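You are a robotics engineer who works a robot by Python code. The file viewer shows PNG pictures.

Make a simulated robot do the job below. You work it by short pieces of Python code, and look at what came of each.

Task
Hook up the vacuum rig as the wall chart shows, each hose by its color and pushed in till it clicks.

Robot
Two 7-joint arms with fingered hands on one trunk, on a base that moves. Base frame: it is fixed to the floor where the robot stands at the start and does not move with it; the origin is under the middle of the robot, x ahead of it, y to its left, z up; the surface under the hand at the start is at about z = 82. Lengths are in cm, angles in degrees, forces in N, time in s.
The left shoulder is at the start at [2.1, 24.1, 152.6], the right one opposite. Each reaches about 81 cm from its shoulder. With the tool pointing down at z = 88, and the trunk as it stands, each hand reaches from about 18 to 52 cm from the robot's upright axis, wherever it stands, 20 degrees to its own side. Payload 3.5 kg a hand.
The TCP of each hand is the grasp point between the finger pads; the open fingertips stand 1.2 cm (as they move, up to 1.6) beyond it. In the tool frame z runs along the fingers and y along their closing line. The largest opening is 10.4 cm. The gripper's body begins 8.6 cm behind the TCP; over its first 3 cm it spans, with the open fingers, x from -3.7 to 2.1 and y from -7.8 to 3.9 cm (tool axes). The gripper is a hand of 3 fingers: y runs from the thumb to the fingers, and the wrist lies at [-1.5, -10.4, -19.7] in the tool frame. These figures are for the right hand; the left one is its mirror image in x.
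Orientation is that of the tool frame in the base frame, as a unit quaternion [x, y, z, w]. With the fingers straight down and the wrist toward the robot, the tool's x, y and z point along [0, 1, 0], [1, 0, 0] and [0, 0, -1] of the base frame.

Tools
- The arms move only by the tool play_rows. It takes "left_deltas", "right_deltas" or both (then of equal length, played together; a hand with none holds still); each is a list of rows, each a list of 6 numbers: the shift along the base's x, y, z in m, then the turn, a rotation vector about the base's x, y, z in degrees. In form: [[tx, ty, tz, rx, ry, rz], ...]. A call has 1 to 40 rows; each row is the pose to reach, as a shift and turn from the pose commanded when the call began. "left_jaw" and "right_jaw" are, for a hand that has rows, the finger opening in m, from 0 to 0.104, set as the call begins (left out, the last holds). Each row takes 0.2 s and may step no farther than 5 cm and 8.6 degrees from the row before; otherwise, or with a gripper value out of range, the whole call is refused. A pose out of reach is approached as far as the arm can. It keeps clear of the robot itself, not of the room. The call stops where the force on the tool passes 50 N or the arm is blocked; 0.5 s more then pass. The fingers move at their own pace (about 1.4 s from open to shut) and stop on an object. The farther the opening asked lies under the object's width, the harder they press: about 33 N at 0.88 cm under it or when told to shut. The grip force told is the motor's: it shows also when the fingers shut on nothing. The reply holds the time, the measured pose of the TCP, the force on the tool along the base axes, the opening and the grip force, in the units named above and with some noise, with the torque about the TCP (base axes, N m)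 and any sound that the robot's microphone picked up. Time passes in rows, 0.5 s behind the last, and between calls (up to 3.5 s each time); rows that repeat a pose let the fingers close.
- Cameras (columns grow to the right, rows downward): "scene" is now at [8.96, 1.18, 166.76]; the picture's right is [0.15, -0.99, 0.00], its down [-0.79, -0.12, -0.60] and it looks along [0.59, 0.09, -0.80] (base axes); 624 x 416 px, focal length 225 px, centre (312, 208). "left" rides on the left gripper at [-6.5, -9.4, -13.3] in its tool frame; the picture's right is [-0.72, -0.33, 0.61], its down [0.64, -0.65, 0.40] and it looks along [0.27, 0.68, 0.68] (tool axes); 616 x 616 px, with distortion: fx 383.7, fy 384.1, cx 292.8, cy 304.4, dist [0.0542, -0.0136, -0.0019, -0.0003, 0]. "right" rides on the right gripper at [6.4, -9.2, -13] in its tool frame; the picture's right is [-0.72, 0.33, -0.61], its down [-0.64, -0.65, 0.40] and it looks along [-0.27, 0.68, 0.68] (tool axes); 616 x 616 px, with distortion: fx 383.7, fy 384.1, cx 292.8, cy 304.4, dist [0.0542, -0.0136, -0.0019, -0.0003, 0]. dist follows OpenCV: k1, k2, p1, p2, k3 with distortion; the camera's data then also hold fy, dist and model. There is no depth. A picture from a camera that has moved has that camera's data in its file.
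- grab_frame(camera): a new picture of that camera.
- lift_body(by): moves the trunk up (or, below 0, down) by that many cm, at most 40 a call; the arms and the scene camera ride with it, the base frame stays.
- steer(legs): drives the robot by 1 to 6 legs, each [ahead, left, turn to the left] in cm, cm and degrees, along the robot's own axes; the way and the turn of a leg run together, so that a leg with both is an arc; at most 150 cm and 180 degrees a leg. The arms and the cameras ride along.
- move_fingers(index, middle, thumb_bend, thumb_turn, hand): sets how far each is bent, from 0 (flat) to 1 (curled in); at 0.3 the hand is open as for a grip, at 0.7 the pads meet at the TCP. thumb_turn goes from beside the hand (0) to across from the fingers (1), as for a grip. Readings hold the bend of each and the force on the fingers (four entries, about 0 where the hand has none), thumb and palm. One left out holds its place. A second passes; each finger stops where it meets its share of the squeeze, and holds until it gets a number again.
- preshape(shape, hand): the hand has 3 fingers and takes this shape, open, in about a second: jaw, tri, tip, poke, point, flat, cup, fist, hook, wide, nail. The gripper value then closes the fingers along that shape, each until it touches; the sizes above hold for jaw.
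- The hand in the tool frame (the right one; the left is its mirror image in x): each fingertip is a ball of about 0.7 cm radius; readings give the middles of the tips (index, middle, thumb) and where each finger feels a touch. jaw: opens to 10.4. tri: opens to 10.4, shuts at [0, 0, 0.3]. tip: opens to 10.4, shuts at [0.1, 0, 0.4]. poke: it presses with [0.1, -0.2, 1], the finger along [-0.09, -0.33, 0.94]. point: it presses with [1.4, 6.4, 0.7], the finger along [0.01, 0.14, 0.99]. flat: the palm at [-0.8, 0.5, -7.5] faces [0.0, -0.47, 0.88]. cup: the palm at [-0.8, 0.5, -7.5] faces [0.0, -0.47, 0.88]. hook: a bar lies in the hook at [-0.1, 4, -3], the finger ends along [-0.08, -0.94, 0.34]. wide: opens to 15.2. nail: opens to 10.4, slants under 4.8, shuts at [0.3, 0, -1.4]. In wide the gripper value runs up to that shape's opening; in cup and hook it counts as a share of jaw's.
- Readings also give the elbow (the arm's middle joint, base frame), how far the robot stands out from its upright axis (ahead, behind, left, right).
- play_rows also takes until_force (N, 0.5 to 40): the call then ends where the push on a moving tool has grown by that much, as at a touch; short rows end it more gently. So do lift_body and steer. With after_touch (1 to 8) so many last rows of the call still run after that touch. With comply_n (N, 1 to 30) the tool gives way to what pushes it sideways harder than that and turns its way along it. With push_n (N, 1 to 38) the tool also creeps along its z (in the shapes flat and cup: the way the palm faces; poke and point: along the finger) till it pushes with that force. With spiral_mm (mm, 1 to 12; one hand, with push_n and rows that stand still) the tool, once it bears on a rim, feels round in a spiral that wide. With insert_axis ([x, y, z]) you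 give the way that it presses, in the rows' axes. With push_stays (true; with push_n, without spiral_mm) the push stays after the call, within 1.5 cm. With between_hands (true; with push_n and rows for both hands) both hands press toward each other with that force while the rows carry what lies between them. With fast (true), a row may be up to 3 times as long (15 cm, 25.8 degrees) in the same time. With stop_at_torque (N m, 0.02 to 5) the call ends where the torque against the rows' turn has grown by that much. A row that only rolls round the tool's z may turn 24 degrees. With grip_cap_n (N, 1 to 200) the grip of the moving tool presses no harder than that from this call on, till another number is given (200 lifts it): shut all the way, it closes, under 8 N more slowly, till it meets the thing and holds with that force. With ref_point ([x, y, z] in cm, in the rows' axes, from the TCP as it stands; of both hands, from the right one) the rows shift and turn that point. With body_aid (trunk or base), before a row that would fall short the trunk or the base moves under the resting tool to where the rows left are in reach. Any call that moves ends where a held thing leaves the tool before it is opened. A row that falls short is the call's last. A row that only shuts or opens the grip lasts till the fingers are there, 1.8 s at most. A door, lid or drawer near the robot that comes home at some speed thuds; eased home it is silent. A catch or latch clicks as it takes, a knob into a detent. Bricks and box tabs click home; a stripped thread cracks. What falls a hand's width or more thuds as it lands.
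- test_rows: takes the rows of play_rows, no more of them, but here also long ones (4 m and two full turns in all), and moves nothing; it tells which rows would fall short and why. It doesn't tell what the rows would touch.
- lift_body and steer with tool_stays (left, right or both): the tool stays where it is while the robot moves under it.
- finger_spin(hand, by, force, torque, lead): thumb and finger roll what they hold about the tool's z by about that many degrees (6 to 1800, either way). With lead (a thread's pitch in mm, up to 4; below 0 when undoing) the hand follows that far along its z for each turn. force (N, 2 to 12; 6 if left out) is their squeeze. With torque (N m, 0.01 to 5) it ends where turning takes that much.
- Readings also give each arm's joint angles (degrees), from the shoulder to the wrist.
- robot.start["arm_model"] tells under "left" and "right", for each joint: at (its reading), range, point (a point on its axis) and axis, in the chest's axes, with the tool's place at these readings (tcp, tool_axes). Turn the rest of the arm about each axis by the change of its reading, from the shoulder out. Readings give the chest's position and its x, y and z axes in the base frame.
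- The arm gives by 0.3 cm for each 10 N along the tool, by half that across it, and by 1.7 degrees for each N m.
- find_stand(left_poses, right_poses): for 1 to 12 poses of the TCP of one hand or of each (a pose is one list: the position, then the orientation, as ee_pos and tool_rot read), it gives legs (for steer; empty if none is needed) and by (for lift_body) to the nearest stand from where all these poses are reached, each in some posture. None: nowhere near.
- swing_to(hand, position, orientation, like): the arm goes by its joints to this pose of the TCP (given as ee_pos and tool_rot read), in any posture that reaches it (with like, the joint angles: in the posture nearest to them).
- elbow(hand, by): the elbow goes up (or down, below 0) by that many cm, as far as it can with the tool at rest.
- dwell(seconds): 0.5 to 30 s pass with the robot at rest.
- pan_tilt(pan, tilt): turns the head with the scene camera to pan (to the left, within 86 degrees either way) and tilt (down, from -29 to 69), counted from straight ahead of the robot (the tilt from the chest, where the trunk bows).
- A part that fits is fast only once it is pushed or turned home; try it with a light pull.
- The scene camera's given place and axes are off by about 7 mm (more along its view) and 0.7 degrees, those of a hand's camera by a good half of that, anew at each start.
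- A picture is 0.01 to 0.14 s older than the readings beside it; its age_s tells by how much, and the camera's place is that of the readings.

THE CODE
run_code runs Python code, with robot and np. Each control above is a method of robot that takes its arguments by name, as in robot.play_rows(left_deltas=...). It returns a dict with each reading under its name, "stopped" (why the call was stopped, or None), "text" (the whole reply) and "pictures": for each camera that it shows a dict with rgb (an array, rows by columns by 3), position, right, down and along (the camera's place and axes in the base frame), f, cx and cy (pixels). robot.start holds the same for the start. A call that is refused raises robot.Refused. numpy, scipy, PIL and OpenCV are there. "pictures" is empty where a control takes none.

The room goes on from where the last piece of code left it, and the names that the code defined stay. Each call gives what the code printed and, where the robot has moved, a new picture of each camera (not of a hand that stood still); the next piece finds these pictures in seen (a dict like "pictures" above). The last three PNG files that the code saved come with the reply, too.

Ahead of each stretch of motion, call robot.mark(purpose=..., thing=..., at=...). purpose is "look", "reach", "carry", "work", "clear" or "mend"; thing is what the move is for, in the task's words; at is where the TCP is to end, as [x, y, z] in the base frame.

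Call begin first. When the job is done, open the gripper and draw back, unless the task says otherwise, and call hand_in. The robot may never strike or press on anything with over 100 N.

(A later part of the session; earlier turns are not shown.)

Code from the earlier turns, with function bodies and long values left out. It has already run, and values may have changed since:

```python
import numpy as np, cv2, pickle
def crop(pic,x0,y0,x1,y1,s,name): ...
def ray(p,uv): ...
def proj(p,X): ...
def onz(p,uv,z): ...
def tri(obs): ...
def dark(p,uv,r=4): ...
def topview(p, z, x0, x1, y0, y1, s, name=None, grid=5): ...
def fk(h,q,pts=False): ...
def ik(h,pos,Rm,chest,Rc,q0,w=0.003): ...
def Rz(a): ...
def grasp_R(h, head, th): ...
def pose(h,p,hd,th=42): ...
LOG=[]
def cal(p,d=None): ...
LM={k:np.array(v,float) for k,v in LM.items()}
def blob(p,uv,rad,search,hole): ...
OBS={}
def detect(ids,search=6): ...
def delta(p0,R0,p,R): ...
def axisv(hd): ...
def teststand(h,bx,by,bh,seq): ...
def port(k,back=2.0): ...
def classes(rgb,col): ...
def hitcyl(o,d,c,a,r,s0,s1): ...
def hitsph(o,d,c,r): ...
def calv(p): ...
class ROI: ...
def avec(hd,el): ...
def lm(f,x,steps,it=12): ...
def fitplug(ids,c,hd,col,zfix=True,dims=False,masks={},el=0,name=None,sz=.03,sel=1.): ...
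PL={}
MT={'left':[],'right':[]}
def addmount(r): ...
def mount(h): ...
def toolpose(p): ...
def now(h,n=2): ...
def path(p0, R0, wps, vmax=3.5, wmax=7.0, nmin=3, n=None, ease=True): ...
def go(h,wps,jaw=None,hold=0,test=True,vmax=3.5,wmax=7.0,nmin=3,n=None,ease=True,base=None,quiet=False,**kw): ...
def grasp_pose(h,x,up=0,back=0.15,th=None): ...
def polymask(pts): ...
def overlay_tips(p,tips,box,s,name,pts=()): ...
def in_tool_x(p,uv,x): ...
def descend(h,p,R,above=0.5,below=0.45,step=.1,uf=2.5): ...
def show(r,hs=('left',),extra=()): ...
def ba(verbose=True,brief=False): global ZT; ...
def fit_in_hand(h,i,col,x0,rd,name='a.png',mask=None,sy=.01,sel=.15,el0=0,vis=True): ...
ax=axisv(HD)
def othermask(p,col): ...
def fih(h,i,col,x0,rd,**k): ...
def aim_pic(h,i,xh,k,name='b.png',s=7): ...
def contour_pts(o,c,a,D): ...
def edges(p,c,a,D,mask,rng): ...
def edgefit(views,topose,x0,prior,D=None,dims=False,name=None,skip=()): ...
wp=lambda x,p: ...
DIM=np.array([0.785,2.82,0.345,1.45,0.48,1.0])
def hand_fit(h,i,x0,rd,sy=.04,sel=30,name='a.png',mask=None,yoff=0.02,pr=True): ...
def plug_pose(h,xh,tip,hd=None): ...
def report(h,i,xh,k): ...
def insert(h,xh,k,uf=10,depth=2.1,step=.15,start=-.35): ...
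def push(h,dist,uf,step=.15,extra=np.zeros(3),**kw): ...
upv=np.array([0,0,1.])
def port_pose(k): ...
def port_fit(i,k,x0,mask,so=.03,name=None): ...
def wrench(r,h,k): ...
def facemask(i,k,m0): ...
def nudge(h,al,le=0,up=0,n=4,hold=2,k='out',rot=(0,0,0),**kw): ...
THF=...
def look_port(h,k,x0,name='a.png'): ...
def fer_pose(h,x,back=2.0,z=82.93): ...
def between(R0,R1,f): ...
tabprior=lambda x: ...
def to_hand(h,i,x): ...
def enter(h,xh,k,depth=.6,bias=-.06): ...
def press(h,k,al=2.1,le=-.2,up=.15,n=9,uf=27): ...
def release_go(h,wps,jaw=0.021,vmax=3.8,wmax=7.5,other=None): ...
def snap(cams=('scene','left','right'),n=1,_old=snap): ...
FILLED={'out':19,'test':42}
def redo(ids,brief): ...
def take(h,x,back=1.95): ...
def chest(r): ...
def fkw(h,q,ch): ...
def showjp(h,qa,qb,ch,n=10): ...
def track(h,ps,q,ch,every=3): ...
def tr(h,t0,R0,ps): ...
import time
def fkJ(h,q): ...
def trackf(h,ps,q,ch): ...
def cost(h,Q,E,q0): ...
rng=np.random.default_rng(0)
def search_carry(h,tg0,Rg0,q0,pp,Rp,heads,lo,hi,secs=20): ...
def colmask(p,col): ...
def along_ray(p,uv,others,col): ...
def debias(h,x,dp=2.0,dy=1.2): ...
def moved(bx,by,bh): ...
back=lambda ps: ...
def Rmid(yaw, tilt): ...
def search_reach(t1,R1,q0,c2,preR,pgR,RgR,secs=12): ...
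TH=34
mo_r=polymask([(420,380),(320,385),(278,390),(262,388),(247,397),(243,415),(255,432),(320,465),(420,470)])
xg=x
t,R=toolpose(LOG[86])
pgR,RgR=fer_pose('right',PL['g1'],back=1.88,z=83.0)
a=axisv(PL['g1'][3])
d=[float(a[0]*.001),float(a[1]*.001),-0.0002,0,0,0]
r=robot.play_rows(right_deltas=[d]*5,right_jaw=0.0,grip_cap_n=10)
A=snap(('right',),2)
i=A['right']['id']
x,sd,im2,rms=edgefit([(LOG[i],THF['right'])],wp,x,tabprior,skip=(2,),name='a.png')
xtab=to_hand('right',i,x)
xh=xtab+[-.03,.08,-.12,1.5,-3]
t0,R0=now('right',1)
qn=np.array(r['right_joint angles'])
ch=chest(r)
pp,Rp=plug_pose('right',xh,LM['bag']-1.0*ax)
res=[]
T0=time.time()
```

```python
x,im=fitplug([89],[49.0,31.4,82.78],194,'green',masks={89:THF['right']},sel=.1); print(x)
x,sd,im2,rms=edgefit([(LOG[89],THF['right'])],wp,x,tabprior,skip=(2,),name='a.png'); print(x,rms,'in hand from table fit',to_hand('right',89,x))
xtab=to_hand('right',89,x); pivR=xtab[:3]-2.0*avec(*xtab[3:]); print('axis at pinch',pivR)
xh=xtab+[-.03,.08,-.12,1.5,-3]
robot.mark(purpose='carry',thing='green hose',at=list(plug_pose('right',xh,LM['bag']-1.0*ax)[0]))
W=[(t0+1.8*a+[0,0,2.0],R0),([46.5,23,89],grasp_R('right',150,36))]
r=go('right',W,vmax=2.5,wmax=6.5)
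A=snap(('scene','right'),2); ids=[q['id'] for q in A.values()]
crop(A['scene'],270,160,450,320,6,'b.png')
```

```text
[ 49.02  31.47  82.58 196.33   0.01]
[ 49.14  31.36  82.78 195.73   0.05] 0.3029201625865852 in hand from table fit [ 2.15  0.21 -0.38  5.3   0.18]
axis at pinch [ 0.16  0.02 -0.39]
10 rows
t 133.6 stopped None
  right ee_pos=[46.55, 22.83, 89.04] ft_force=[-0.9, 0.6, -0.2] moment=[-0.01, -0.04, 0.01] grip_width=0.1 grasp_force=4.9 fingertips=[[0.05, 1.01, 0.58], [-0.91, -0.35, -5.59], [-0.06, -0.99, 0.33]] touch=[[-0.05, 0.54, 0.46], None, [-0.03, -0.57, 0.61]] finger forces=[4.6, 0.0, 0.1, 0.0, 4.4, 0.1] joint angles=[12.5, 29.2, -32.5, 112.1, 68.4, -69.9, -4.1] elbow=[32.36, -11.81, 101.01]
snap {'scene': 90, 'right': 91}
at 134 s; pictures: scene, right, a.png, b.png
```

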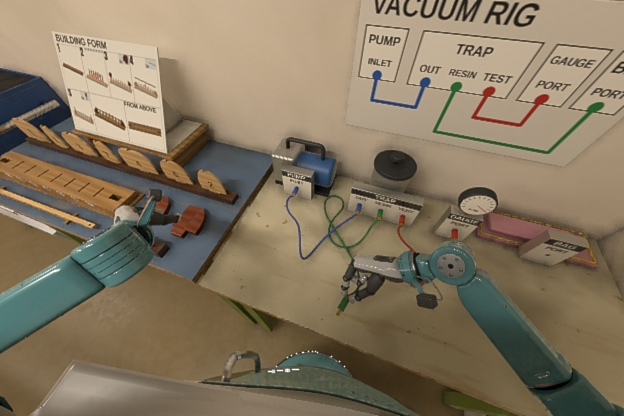

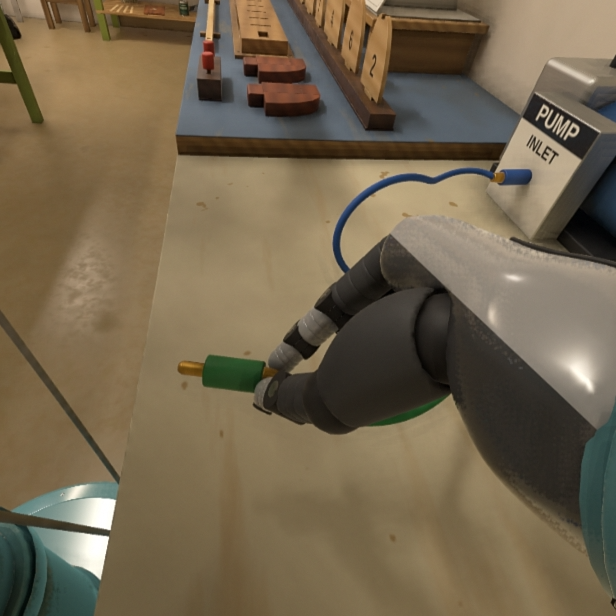

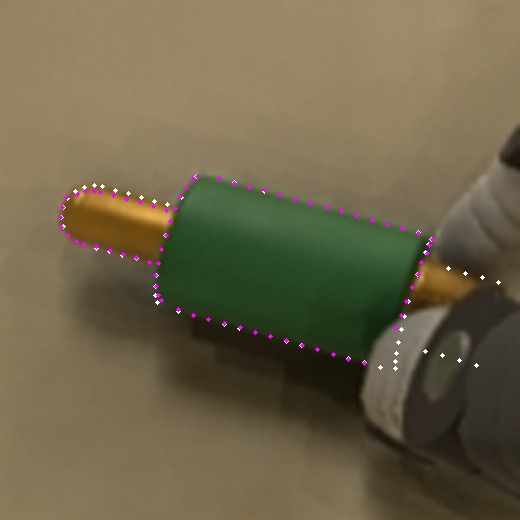

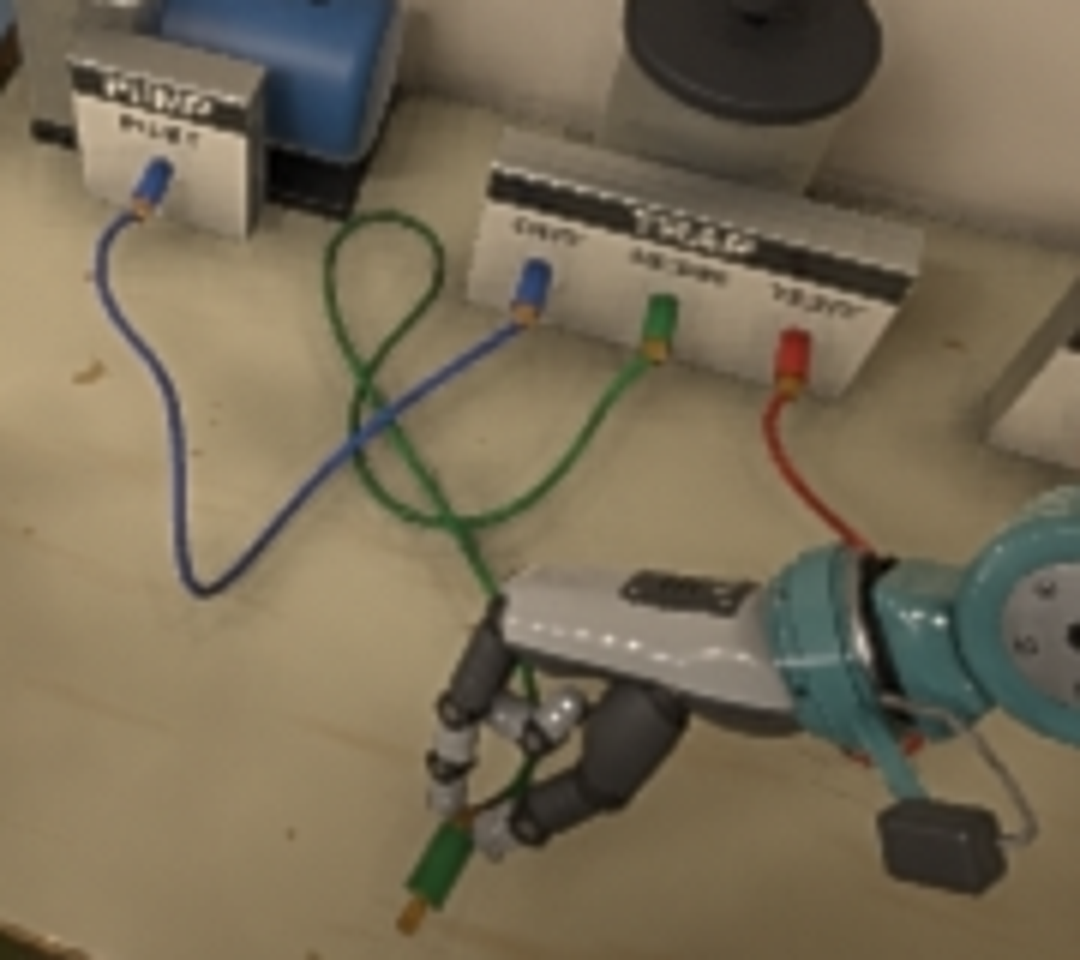

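```python
i=A['right']['id']
def region_hand(h,i,col,x0,ypin,mask,name='c.png',zpin=None):
    p=LOG[i]; t,R=toolpose(p); B=R@grasp_R(h,0,TH).T; x0=np.array(x0,float)
    roi=ROI(p,t+B@x0[:3],B@avec(*x0[3:]),col,mask=mask,pad=14)
    def f(x,sig):
        q=x[:3]-2.0*avec(x[3],x[4]); return np.r_[roi.res(t+B@x[:3],B@avec(x[3],x[4]),DIM,sig),(q[1]-ypin)/.01,x[4]/20]
    return lm(f,x0,[.02,.02,.02,.7,.7])
def edge_hand(h,i,x0,ypin,mask,name='a.png',extra=()):
    Rg=grasp_R(h,0,TH); t,R=toolpose(LOG[i]); B=R@Rg.T
    tp=lambda x,p:(t+B@x[:3],B@avec(x[3],x[4]))
    x,sd,im,rms=edgefit([(LOG[i],mask)]+list(extra),tp,x0,lambda x:[((x[:3]-2*avec(x[3],x[4]))[1]-ypin)/.003],name=name,skip=(2,))
    print(i,'in hand',x,'rms %.2f'%rms,'axis at pinch',x[:3]-2*avec(x[3],x[4])); return x
for j in (89,i):
    x=region_hand('right',j,'green',xtab,0.02,THF['right']); print(x); x=edge_hand('right',j,x,0.02,THF['right'])
t,R=toolpose(LOG[i]); B=R@grasp_R('right',0,TH).T
print('scene check',proj(calv(A['scene']),[t+B@x[:3],t+B@(x[:3]+2.6*avec(*x[3:]))]),'seen',np.array([[438,868],[412,915]])/6+[269.5,159.5])
xh=x
```

```text
[ 2.2   0.13 -0.53  3.31 -2.72]
89 in hand [ 2.15  0.21 -0.39  5.4   0.35] rms 0.30 axis at pinch [ 0.16  0.02 -0.4 ]
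[ 2.13  0.32 -0.86  8.88 -8.31]
91 in hand [ 2.08  0.41 -0.71 11.18 -4.83] rms 0.24 axis at pinch [ 0.13  0.02 -0.54]
scene check [[343.   304.15]
 [336.93 314.6 ]] seen [[342.5  304.17]
 [338.17 312.  ]]
at 134 s; pictures: a.png
```

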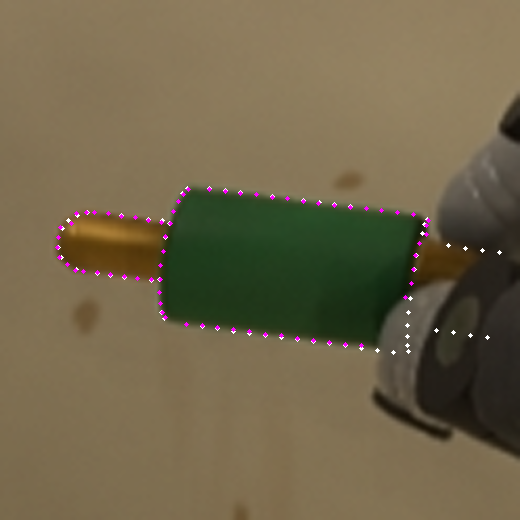

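```python
t0,R0=now('right',1); qn=np.array(r['right_joint angles']); ch=chest(r)
xh=np.array([2.1,0.35,-0.72,9,-5.])
pp,Rp=plug_pose('right',xh,LM['bag']-1.2*ax)
res=[];T0=time.time()
while time.time()-T0<12:
    v=rng.uniform([47,-2,92.5,25,56,-23,90.5,28],[54,12,95,45,62,-13,93,45])
    W=[(v[:3],grasp_R('right',85,v[3])),(v[4:7],grasp_R('right',18,v[7])),(pp-2.8*ax+[0,0,.6],Rp),(pp,Rp)]
    ps=path(t0,R0,W,3,7); Q,E,EL=trackf('right',ps+[(pp+3.7*ax,Rp)],qn,ch)
    L=np.linalg.norm(np.diff([t0]+[a_ for a_,b in ps],axis=0),axis=1).sum()
    res.append((cost('right',Q,E,qn)+4*L,v,W,ps,Q,EL))
res.sort(key=lambda x:x[0])
c,v,W,ps,Q,EL=res[0]; txt=tr('right',t0,R0,ps+[(pp+3.7*ax,Rp)])
print(round(c),np.round(v),Q[-1].round(),'max step',np.abs(np.diff(Q,axis=0)).max().round(),'elbow',EL.min(0).round(),len(ps),txt)
assert txt.startswith('every')
robot.mark(purpose='carry',thing='green hose',at=list(pp))
r=go('right',W,vmax=3,wmax=7,hold=1,grip_cap_n=13)
print('target',pp,'now',now('right',1)[0])
A=snap(('scene','right'),2); ids=[q['id'] for q in A.values()]; redo(ids,False); i=A['right']['id']
x=region_hand('right',i,'green',xh,0.02,THF['right']); print(x); xf=edge_hand('right',i,x,0.02,THF['right']); report('right',i,xf,'bag')
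aim_pic('right',i,xf,'bag')
```

```text
928 [ 53.  12.  93.  28.  58. -15.  91.  32.] [ 15.   6.  29.  90. -34. -63. 100.] max step 8.0 elbow [ 14. -14.  98.] 27 every row is in reach
28 rows
t 139.4 stopped None
  right ee_pos=[66.18, -25.7, 87.01] ft_force=[-0.5, 0.0, -0.5] moment=[0.02, -0.02, 0.03] grip_width=0.02 grasp_force=4.3 fingertips=[[0.14, 0.9, 0.5], [-0.99, -0.32, -5.35], [-0.24, -0.93, 0.35]] touch=[[-0.08, 0.43, 0.71], None, [-0.19, -0.4, 0.64]] finger forces=[5.2, 0.0, 0.1, 0.1, 5.3, 0.0] joint angles=[4.0, 13.0, 21.3, 98.2, -27.4, -70.0, 107.8] elbow=[27.86, -7.04, 98.53]
target [ 65.98 -25.59  87.03] now [ 66.13 -25.79  87.12]
snap {'scene': 92, 'right': 93}
scene [ 0.39  0.22  0.3   0.31 -0.83  1.2 ] +- [0.06 0.03 0.03 0.04 0.08 0.04]
left [ 0.05 -0.12 -0.   -0.13 -0.09  0.52] +- [0.04 0.04 0.03 0.02 0.03 0.03]
right [-0.03  0.2  -0.05  0.08  0.05 -1.21] +- [0.06 0.07 0.04 0.05 0.04 0.03]
out [75.15 24.47 86.51] +- [0.02 0.02 0.03] 8
resin [74.77 17.99 86.51] +- [0.02 0.02 0.03] 24
test [74.39 11.51 86.51] +- [0.02 0.02 0.03] 16
gauge [73.53 -2.95 86.52] +- [0.03 0.02 0.03] 21
pump [76.37 45.4  86.53] +- [0.04 0.04 0.04] 13
bag [ 72.18 -25.9   86.49] +- [0.04 0.03 0.04] 25
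92 scene 11 med 0.12 [-0.01  0.04 -0.02  0.02  0.    0.  ] {'s13': 6.7} ['bag']
93 right 1 med 0.16 [ 0.03 -0.05  0.01 -0.03 -0.01  0.02] {} []
[  2.14   0.53  -1.2   15.36 -11.29]
93 in hand [ 2.11  0.57 -1.15 16.11 -9.25] rms 0.35 axis at pinch [ 0.22  0.02 -0.83]
tip vs hole: depth -0.95 left 0.34 up -0.54 yaw 6.9 pitch -4.2
hole from tip: along 1.01 left -0.33 up 0.54 plug heading 3.7 pitch -4.2
at 139 s; pictures: scene, right, a.png, b.png
```

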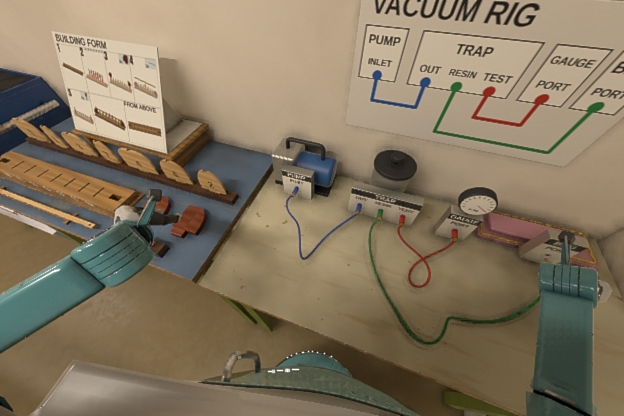

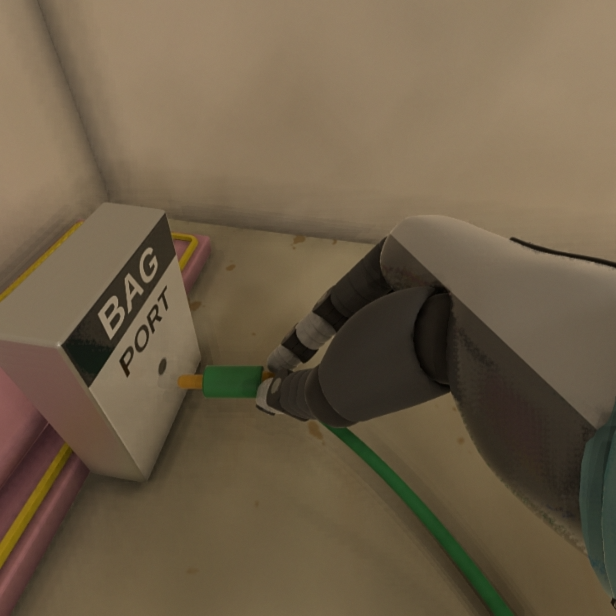

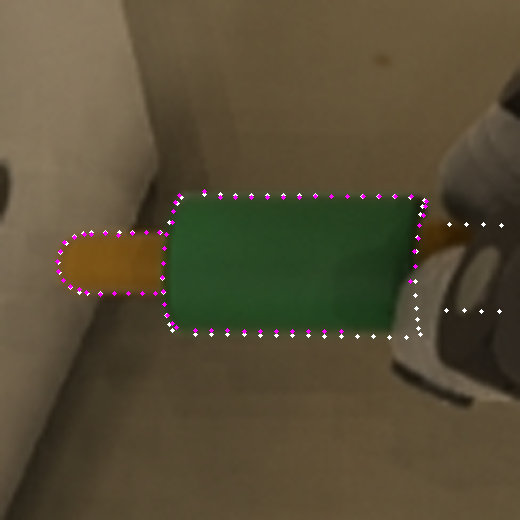

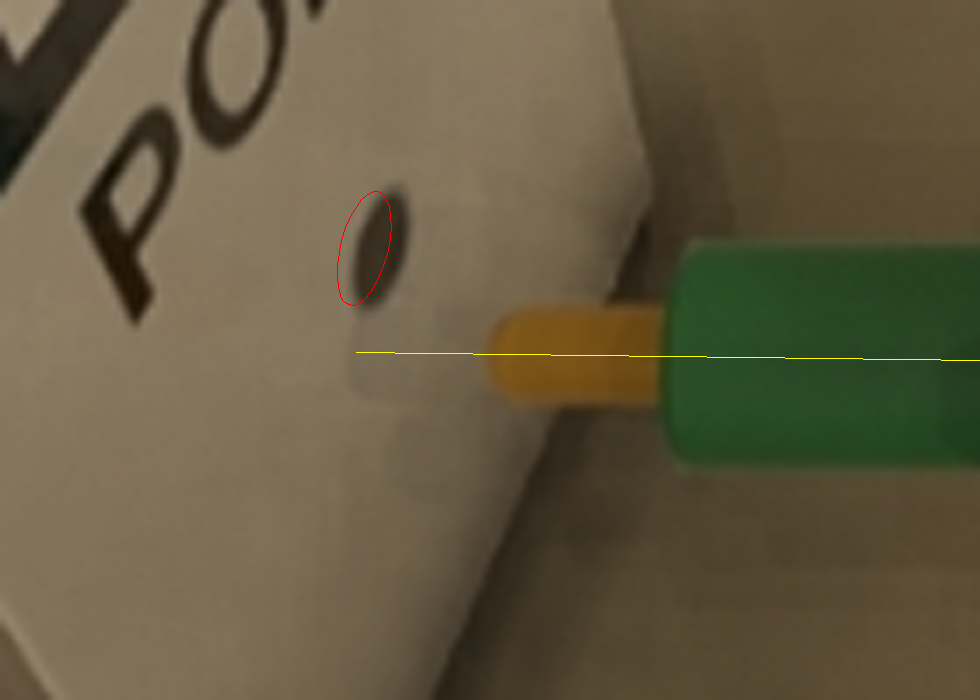

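```python
OBS[(i,'bag')]=dark(LOG[i],(162.3,366.5),9); print(OBS[(i,'bag')])
OBS.pop((92,'s13'),None); OBS.pop((92,'bag'),None)
ba([i],brief=['bag'])
xf=edge_hand('right',i,xf,0.02,THF['right']); report('right',i,xf,'bag')
xh=debias('right',xf,dp=1.0,dy=.6); report('right',i,xh,'bag')
aim_pic('right',i,xh,'bag',name='c.png')
pc=calv(LOG[i]); o,d=ray(pc,OBS[(i,'bag')]); Xh=o+d*((LM['bag']-o)@d); print('hole on its ray',Xh,LM['bag']); 
p,R=plug_pose('right',xh,LM['bag']-.35*ax); t0,R0=now('right',1); print(p,t0)
print(tr('right',t0,R0,path(t0,R0,[(p,R),(p+3.2*ax,R)],1,2)))
```

```text
[162.   366.23]
bag [ 72.13 -25.89  86.5 ] +- [0.03 0.03 0.04] 25
93 right 2 med 0.27 [ 0.03 -0.06 -0.   -0.04 -0.02 -0.02] {} ['bag']
93 in hand [ 2.16  0.57 -1.16 16.32 -8.98] rms 0.35 axis at pinch [ 0.26  0.02 -0.85]
tip vs hole: depth -0.85 left 0.35 up -0.54 yaw 7.1 pitch -4.0
tip vs hole: depth -0.89 left 0.40 up -0.46 yaw 7.7 pitch -3.0
hole from tip: along 0.94 left -0.39 up 0.46 plug heading 4.5 pitch -3.0
hole on its ray [ 72.11 -25.9   86.5 ] [ 72.13 -25.89  86.5 ]
[ 66.59 -25.53  87.31] [ 66.13 -25.79  87.12]
every row is in reach
at 139 s; pictures: scene, a.png, c.png
```

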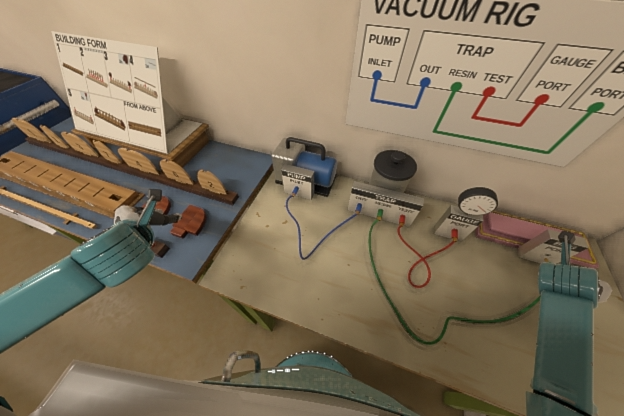

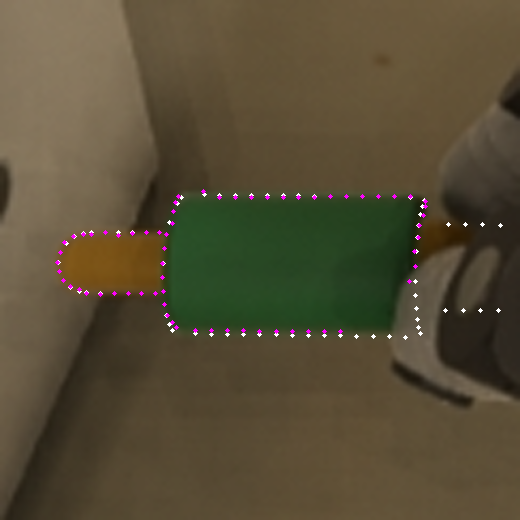

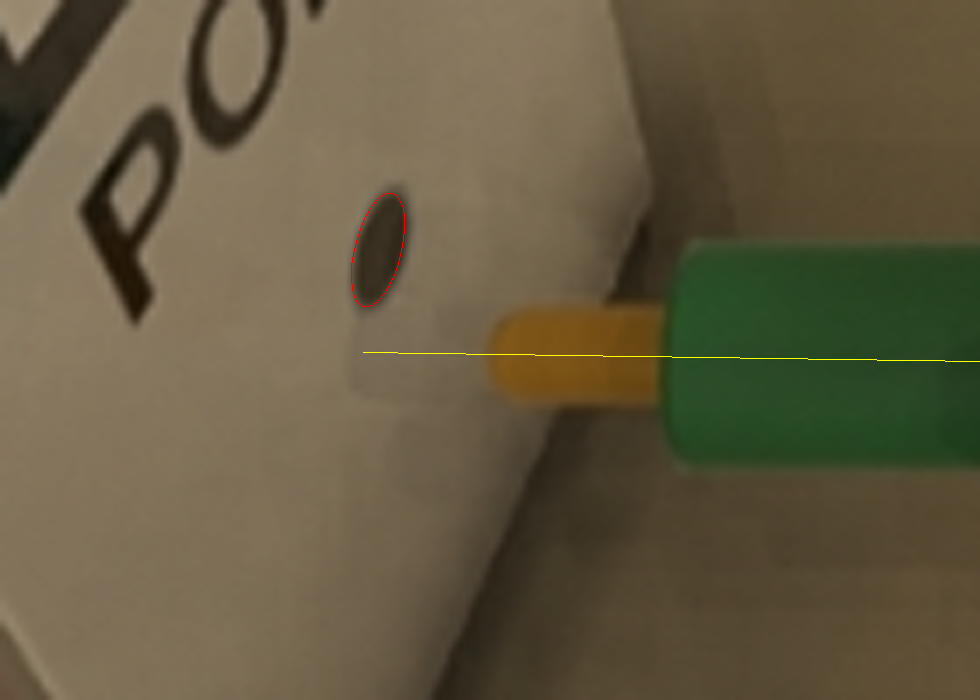

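```python
robot.mark(purpose='work',thing='green hose',at=list(plug_pose('right',xh,LM['bag']+1.45*ax)[0]))
FILLED['bag']=len(LOG)
p,R=plug_pose('right',xh,LM['bag']-.45*ax)
ps=path(t0,R0,[(p,R)],vmax=.35,wmax=2.5,nmin=2,ease=False); n=5
ps+=[(p+ax*1.1*(j+1)/n,R) for j in range(n)]; ps+=[ps[-1]]
r=robot.play_rows(right_deltas=[delta(t0,R0,a_,b) for a_,b in ps],until_force=10,grip_cap_n=8); show(r,('right',)); wrench(r,'right','bag')
print('target',ps[-1][0],'now',now('right',1)[0])
x=look_port('right','bag',[.4,0,0,0,0]); i=len(LOG)-1
x2=edge_hand('right',i,xf,0.02,facemask(i,'bag',THF['right']),name='b.png'); report('right',i,x2,'bag')
```

```text
t 142.2 stopped stopped in row 10 (right hand): the held thing left the tool; the commanded pose is now the measured one
  right ee_pos=[67.57, -25.45, 87.15] ft_force=[0.1, 0.7, 0.2] moment=[-0.04, 0.0, 0.01] grip_width=0.02 grasp_force=7.8 fingertips=[[0.08, 0.55, 0.36], [-0.96, -0.3, -5.75], [-0.19, -0.41, 0.32]] touch=None finger forces=[0.1, 0.0, 0.0, 0.0, 0.0, 0.1] joint angles=[8.2, 13.1, 17.8, 93.4, -32.8, -73.5, 118.6] elbow=[30.11, -6.32, 98.64]
  F along,left,up [0.06 0.7  0.2 ]  M at hole (roll,pitch,yaw) [-0.04  0.01 -0.02]
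target [ 67.59 -25.59  87.31] now [ 67.51 -25.47  87.19]
snap {'right': 94}
94 depth,left,up,yaw,pitch [ 0.66  0.01 -0.01  7.17 10.45] +- [0.01 0.02 0.02 3.22 1.71] rms 0.32 centre [ 69.97 -26.03  86.09]
94 in hand [ 2.05  1.33  0.36 51.62 33.42] rms 0.40 axis at pinch [ 1.01  0.02 -0.74]
tip vs hole: depth -0.65 left 2.20 up 3.21 yaw 38.5 pitch 39.9
at 143 s; pictures: scene, right, a.png, b.png
```

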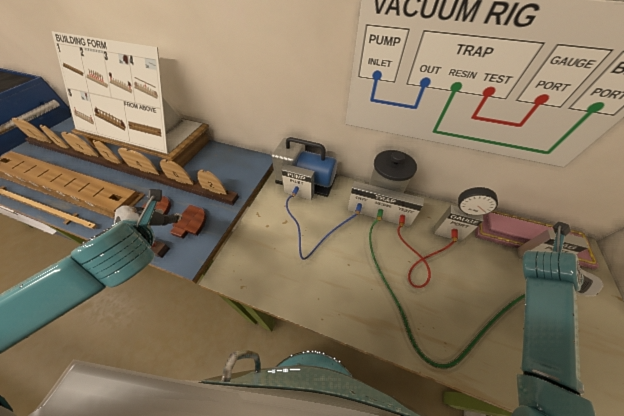

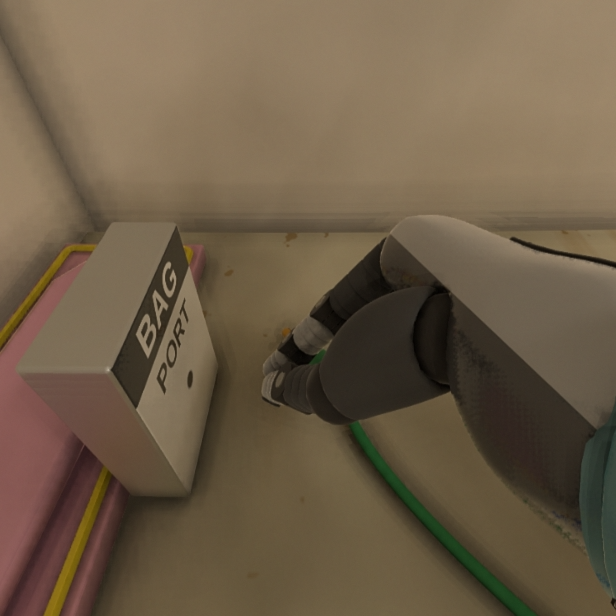

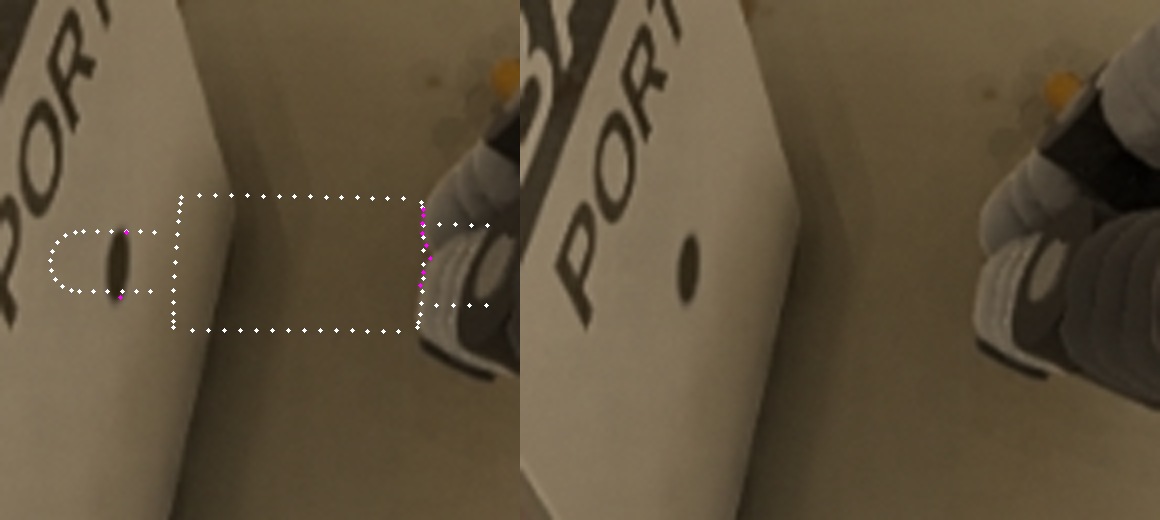

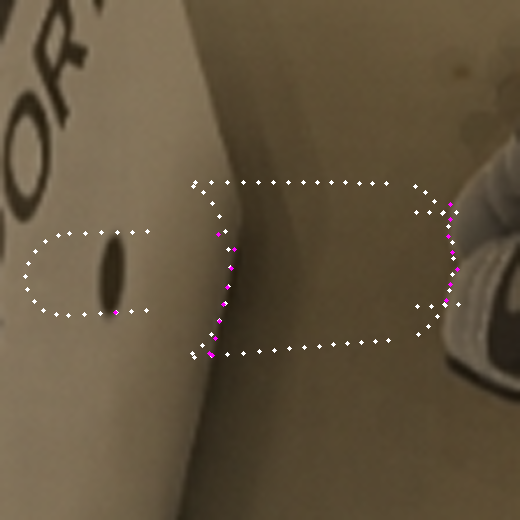

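```python
FILLED.pop('bag')
pc=calv(LOG[94])
for uv,z in [((286,331),82.78),((318,357),82.78),((356,427),82.35),((380,465),82.35),((430,522),82.35),((510,603),82.35)]: print(uv,onz(pc,uv,z))
crop(LOG[94],250,290,400,450,6,'a.png')
A=snap(('scene',),2); topview(calv(A['scene']),82.4,36,80,-45,30,13,'b.png');
```

```text
(286, 331) [ 67.41 -31.87  82.78]
(318, 357) [ 65.41 -29.63  82.78]
(356, 427) [ 63.61 -25.11  82.35]
(380, 465) [ 62.67 -23.02  82.35]
(430, 522) [ 60.87 -20.41  82.35]
(510, 603) [ 58.51 -17.51  82.35]
snap {'scene': 95}
at 143 s; pictures: a.png, b.png
```

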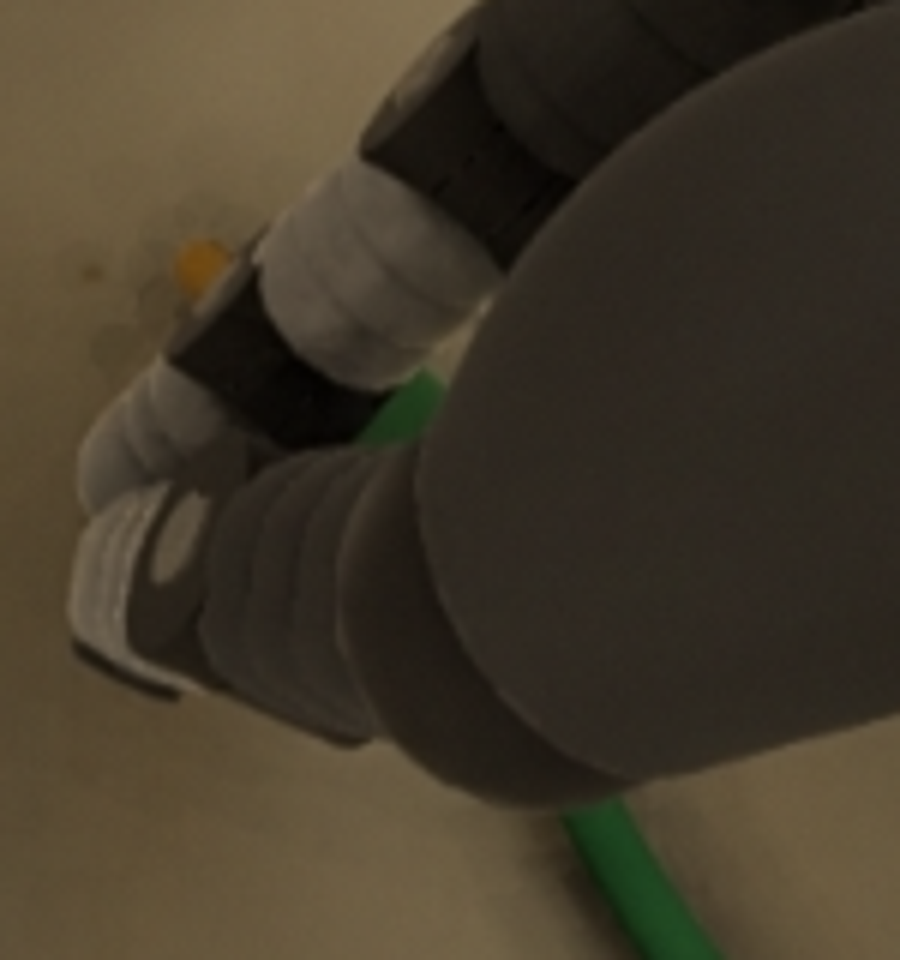

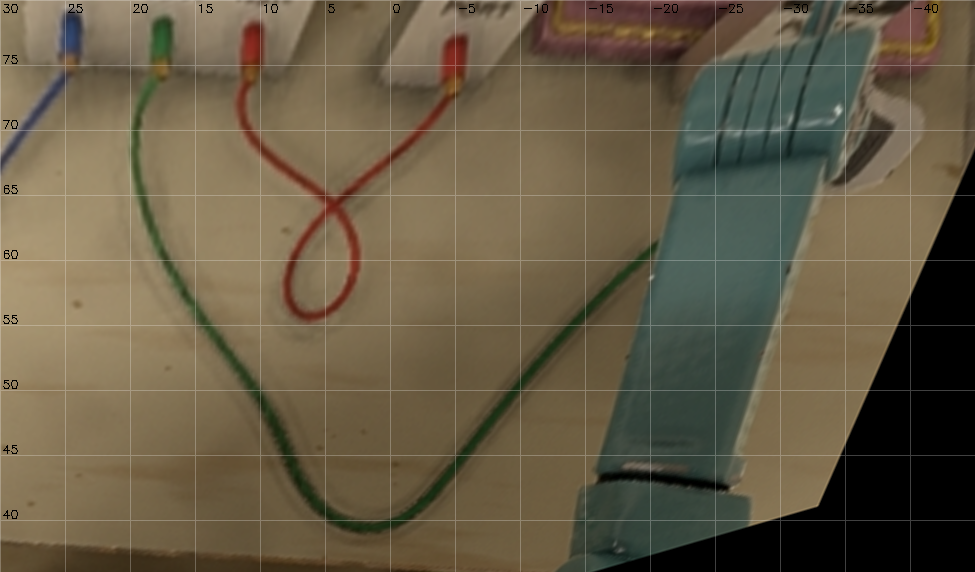

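```python
TH=40
g=np.array([66.0,-29.8,82.78,-56,0]); pgR,RgR=fer_pose('right',g,back=1.9,z=82.97); preR=pgR+[0,0,3.8]-1.8*axisv(g[3])
t0,R0=now('right',1); qn=np.array(r['right_joint angles']); ch=chest(r)
ps=path(t0,R0,[(preR,RgR),(pgR,RgR)],3,7); Q,E,EL=trackf('right',ps,qn,ch); print(Q[-1],E.max(),tr('right',t0,R0,ps))
print('camera',pgR+RgR@mount('right')[0],'wrist',pgR+RgR@np.array([-1.5,-10.4,-19.7]))
print('bag top corners',tri([(calv(LOG[93]),(61,345)),(calv(LOG[94]),(109,372))]),tri([(calv(LOG[93]),(164,211)),(calv(LOG[94]),(176,225))]))
robot.mark(purpose='mend',thing='green hose',at=list(pgR))
r=go('right',[(preR,RgR)],jaw=0.021,vmax=2,wmax=6.5)
A=snap(('scene','right'),2); ids=[q['id'] for q in A.values()]; redo(ids,['bag']); i=A['right']['id']
x,im=fitplug([i],g[:3],g[3],'green',masks={i:mo_r},sel=.1); print(x)
x,sd,im,rms=edgefit([(LOG[i],mo_r)],wp,x,tabprior,skip=(2,),name='a.png'); print(x,rms); xg=x
```

```text
[ 27.36   9.31  21.46  62.69 -52.53 -88.55 146.55] 1.1824097832009977e-05 every row is in reach
camera [ 70.46 -19.96  97.38] wrist [ 65.66 -10.78  97.39]
bag top corners (array([ 72.34, -21.92,  92.89]), [array([-0.4,  2.6]), array([-0. , -2.7])]) (array([ 71.6 , -28.94,  93.34]), [array([-0. ,  1.6]), array([-0.2, -1.6])])
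8 rows
t 144.7 stopped None
  right ee_pos=[63.77, -26.48, 87.04] ft_force=[-0.3, 0.3, -0.1] moment=[0.01, 0.02, 0.0] grip_width=1.98 grasp_force=0.1 fingertips=[[-0.09, 1.77, 0.34], [-0.87, -0.26, -4.76], [0.05, -1.83, 0.23]] touch=None finger forces=[0.0, 0.0, 0.0, 0.0, 0.1, 0.1] joint angles=[22.8, 11.2, 15.3, 76.4, -47.2, -99.1, 142.3] elbow=[37.07, -4.22, 100.58]
snap {'scene': 96, 'right': 97}
bag [ 72.12 -25.88  86.5 ] +- [0.03 0.03 0.04] 25
96 scene 10 med 0.08 [-0.    0.05 -0.02  0.01 -0.   -0.  ] {'s13': 6.5} []
97 right 1 med 0.22 [ 0.01 -0.05 -0.01 -0.02 -0.01  0.  ] {} []
[ 65.88 -29.93  82.63 -49.87  -0.03]
[ 65.88 -29.78  82.79 -50.5    0.25] 0.27649842441132033
at 145 s; pictures: scene, right, a.png
```

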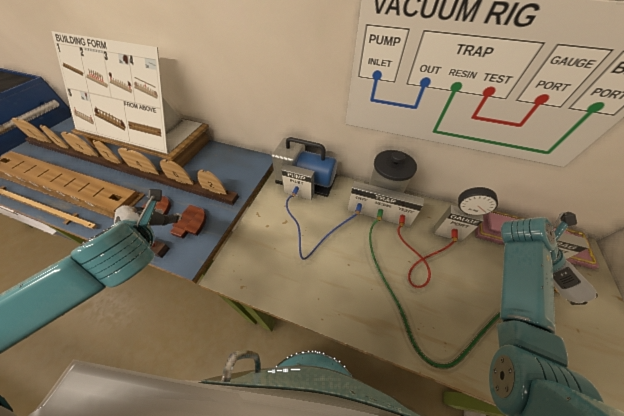

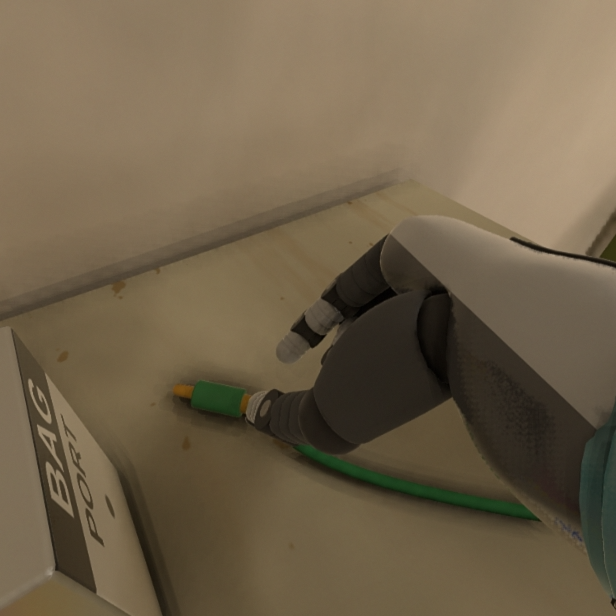

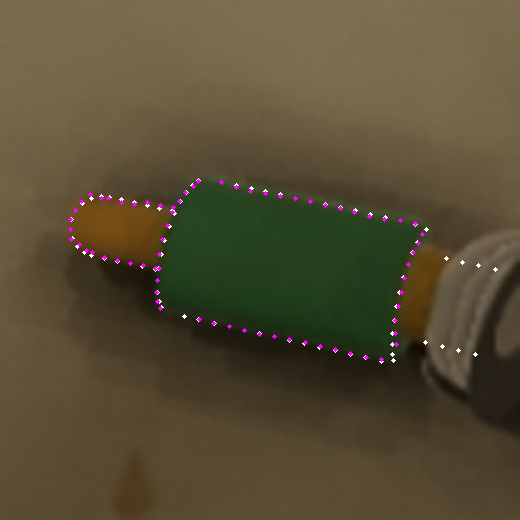

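```python
pgR,RgR=fer_pose('right',xg,back=1.88,z=82.93); a=axisv(xg[3])
r=go('right',[(pgR+[0,0,1.2]-.2*a,RgR),(pgR,RgR)],vmax=1.3)
A=snap(('right',),2); i=A['right']['id']
x,sd,im,rms=edgefit([(LOG[i],mo_r)],wp,xg,tabprior,skip=(2,)); xt=to_hand('right',i,x); print(x,rms,xt)
e=(xt[0]-2.15)*a+(xt[1]-2*np.sin(np.radians(xt[3]))-0.05)*np.cross(upv,a); print('correction',e)
if np.linalg.norm(e)<.4 and np.linalg.norm(r['right_ft_force'])<6:
    r=robot.play_rows(right_deltas=[[float(e[0]*.008),float(e[1]*.008),0,0,0,0]]*5,right_jaw=0.0,grip_cap_n=10); show(r,('right',))
    A=snap(('right',),2); i=A['right']['id']
    x,im=fitplug([i],x[:3],x[3],'green',masks={i:THF['right']},sel=.1)
    x,sd,im2,rms=edgefit([(LOG[i],THF['right'])],wp,x,tabprior,skip=(2,),name='a.png'); xtab=to_hand('right',i,x); print(x,rms,'in hand',xtab,'axis at pinch',xtab[:3]-2*avec(*xtab[3:]))
```

```text
6 rows
t 146.4 stopped None
  right ee_pos=[64.5, -28.13, 83.23] ft_force=[-0.2, 0.1, 0.9] moment=[0.02, -0.01, 0.02] grip_width=2.02 grasp_force=0.1 fingertips=[[-0.09, 1.77, 0.34], [-0.87, -0.26, -4.76], [0.05, -1.83, 0.23]] touch=[[-0.5, 1.92, 1.16], None, [-0.56, -1.99, 1.14]] finger forces=[0.5, 0.0, 0.0, 0.0, 1.2, 0.1] joint angles=[21.7, 12.8, 15.5, 69.0, -45.0, -89.0, 144.5] elbow=[36.49, -5.48, 101.01]
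snap {'right': 98}
[ 65.87 -29.82  82.8  -50.54   0.36] 0.3502183142485997 [ 2.04  0.05 -0.52  0.17  0.22]
correction [-0.08  0.08  0.  ]
t 147.9 stopped None
  right ee_pos=[64.46, -28.08, 83.22] ft_force=[1.3, -0.2, 1.4] moment=[0.0, -0.04, -0.01] grip_width=0.04 grasp_force=7.0 fingertips=[[0.16, 0.72, 0.53], [-0.79, -0.29, -5.33], [0.08, -1.18, 0.35]] touch=[[0.07, 0.44, 0.61], None, [0.08, -0.73, 0.53]] finger forces=[9.4, 0.0, 0.0, 0.0, 8.9, 0.0] joint angles=[21.4, 12.8, 15.6, 69.5, -45.0, -89.2, 144.4] elbow=[36.64, -5.13, 100.7]
snap {'right': 99}
[ 66.14 -29.59  82.76 -46.51  -0.03] 0.3201154732981105 in hand [ 2.2   0.39 -0.45  4.2  -0.03] axis at pinch [ 0.21  0.25 -0.45]
at 148 s; pictures: scene, right, a.png
```

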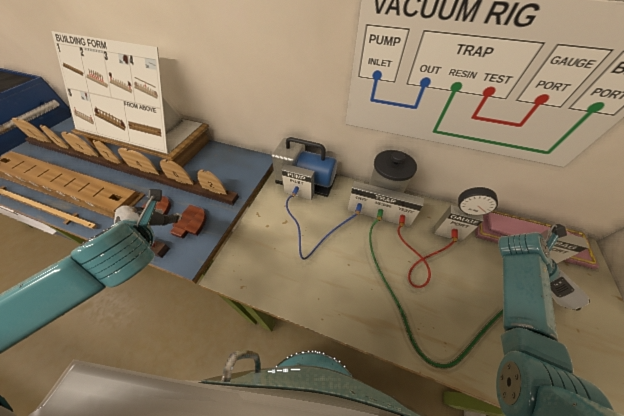

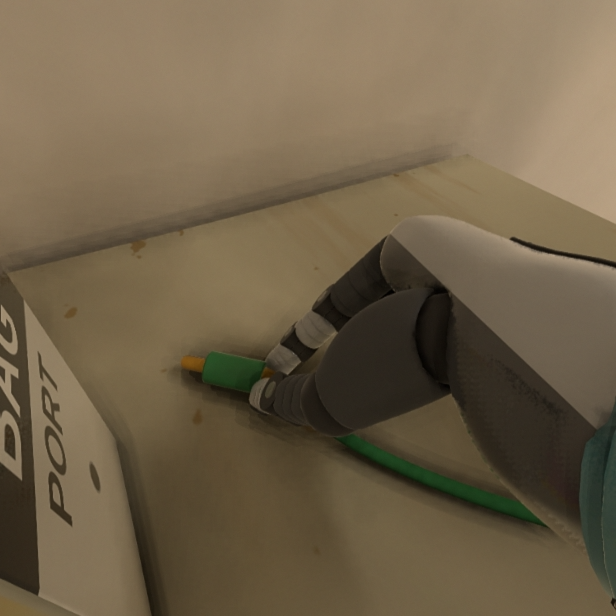

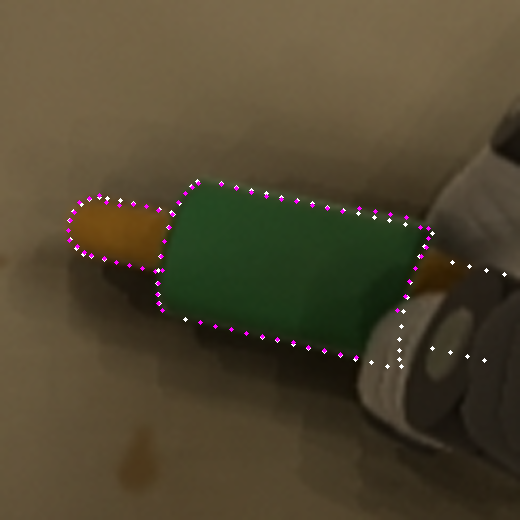

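```python
xh=xtab+[-.03,0,-.12,0,-3]
t0,R0=now('right',1); pp,Rp=plug_pose('right',xh,LM['bag']-1.0*ax)
robot.mark(purpose='mend',thing='green hose',at=list(pp))
r=go('right',[(t0+[-.1,.3,2.6],between(R0,Rp,.1)),(pp-1.3*ax+[0,-.3,0],between(R0,Rp,.8)),(pp,Rp)],vmax=2,wmax=7)
print('target',pp,'now',now('right',1)[0])
A=snap(('right',),2); i=A['right']['id']
u=dark(LOG[i],dark(LOG[i],proj(calv(LOG[i]),LM['bag']),10),9); OBS[(i,'bag')]=u; ba([i],brief=['bag'])
tp_=np.array(r['right_fingertips']); tc=r['right_touch']; ypin=-((tp_[0,1]+tp_[2,1])/2+(tc[0][1]+tc[2][1])/2)/2+.03; print('ypin',ypin)
x=region_hand('right',i,'green',xh,ypin,THF['right']); xf=edge_hand('right',i,x,ypin,THF['right']); report('right',i,xf,'bag')
aim_pic('right',i,xf,'bag')
```

```text
9 rows
t 150.1 stopped None
  right ee_pos=[65.93, -25.7, 86.92] ft_force=[-0.3, 1.0, -0.3] moment=[0.0, -0.01, -0.02] grip_width=0.02 grasp_force=3.9 fingertips=[[0.16, 0.72, 0.53], [-0.81, -0.23, -5.65], [-0.04, -1.24, 0.4]] touch=[[0.05, 0.4, 0.65], None, [0.06, -0.72, 0.55]] finger forces=[5.3, 0.1, 0.0, 0.1, 4.9, 0.0] joint angles=[-3.7, 23.1, 13.9, 99.2, -21.6, -65.8, 119.2] elbow=[24.94, -11.88, 100.02]
target [ 66.04 -25.77  86.95] now [ 66.03 -25.86  87.05]
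snap {'right': 100}
bag [ 72.12 -25.89  86.5 ] +- [0.03 0.03 0.03] 26
100 right 1 med 0.09 [-0.02 -0.02 -0.   -0.01  0.02 -0.01] {} ['bag']
ypin 0.24
100 in hand [ 2.17  0.46 -0.68  6.34 -2.03] rms 0.39 axis at pinch [ 0.18  0.24 -0.61]
tip vs hole: depth -1.00 left 0.10 up 0.02 yaw 2.2 pitch 0.8
hole from tip: along 1.06 left -0.10 up -0.02 plug heading -1.0 pitch 0.8
at 150 s; pictures: scene, right, a.png, b.png
```

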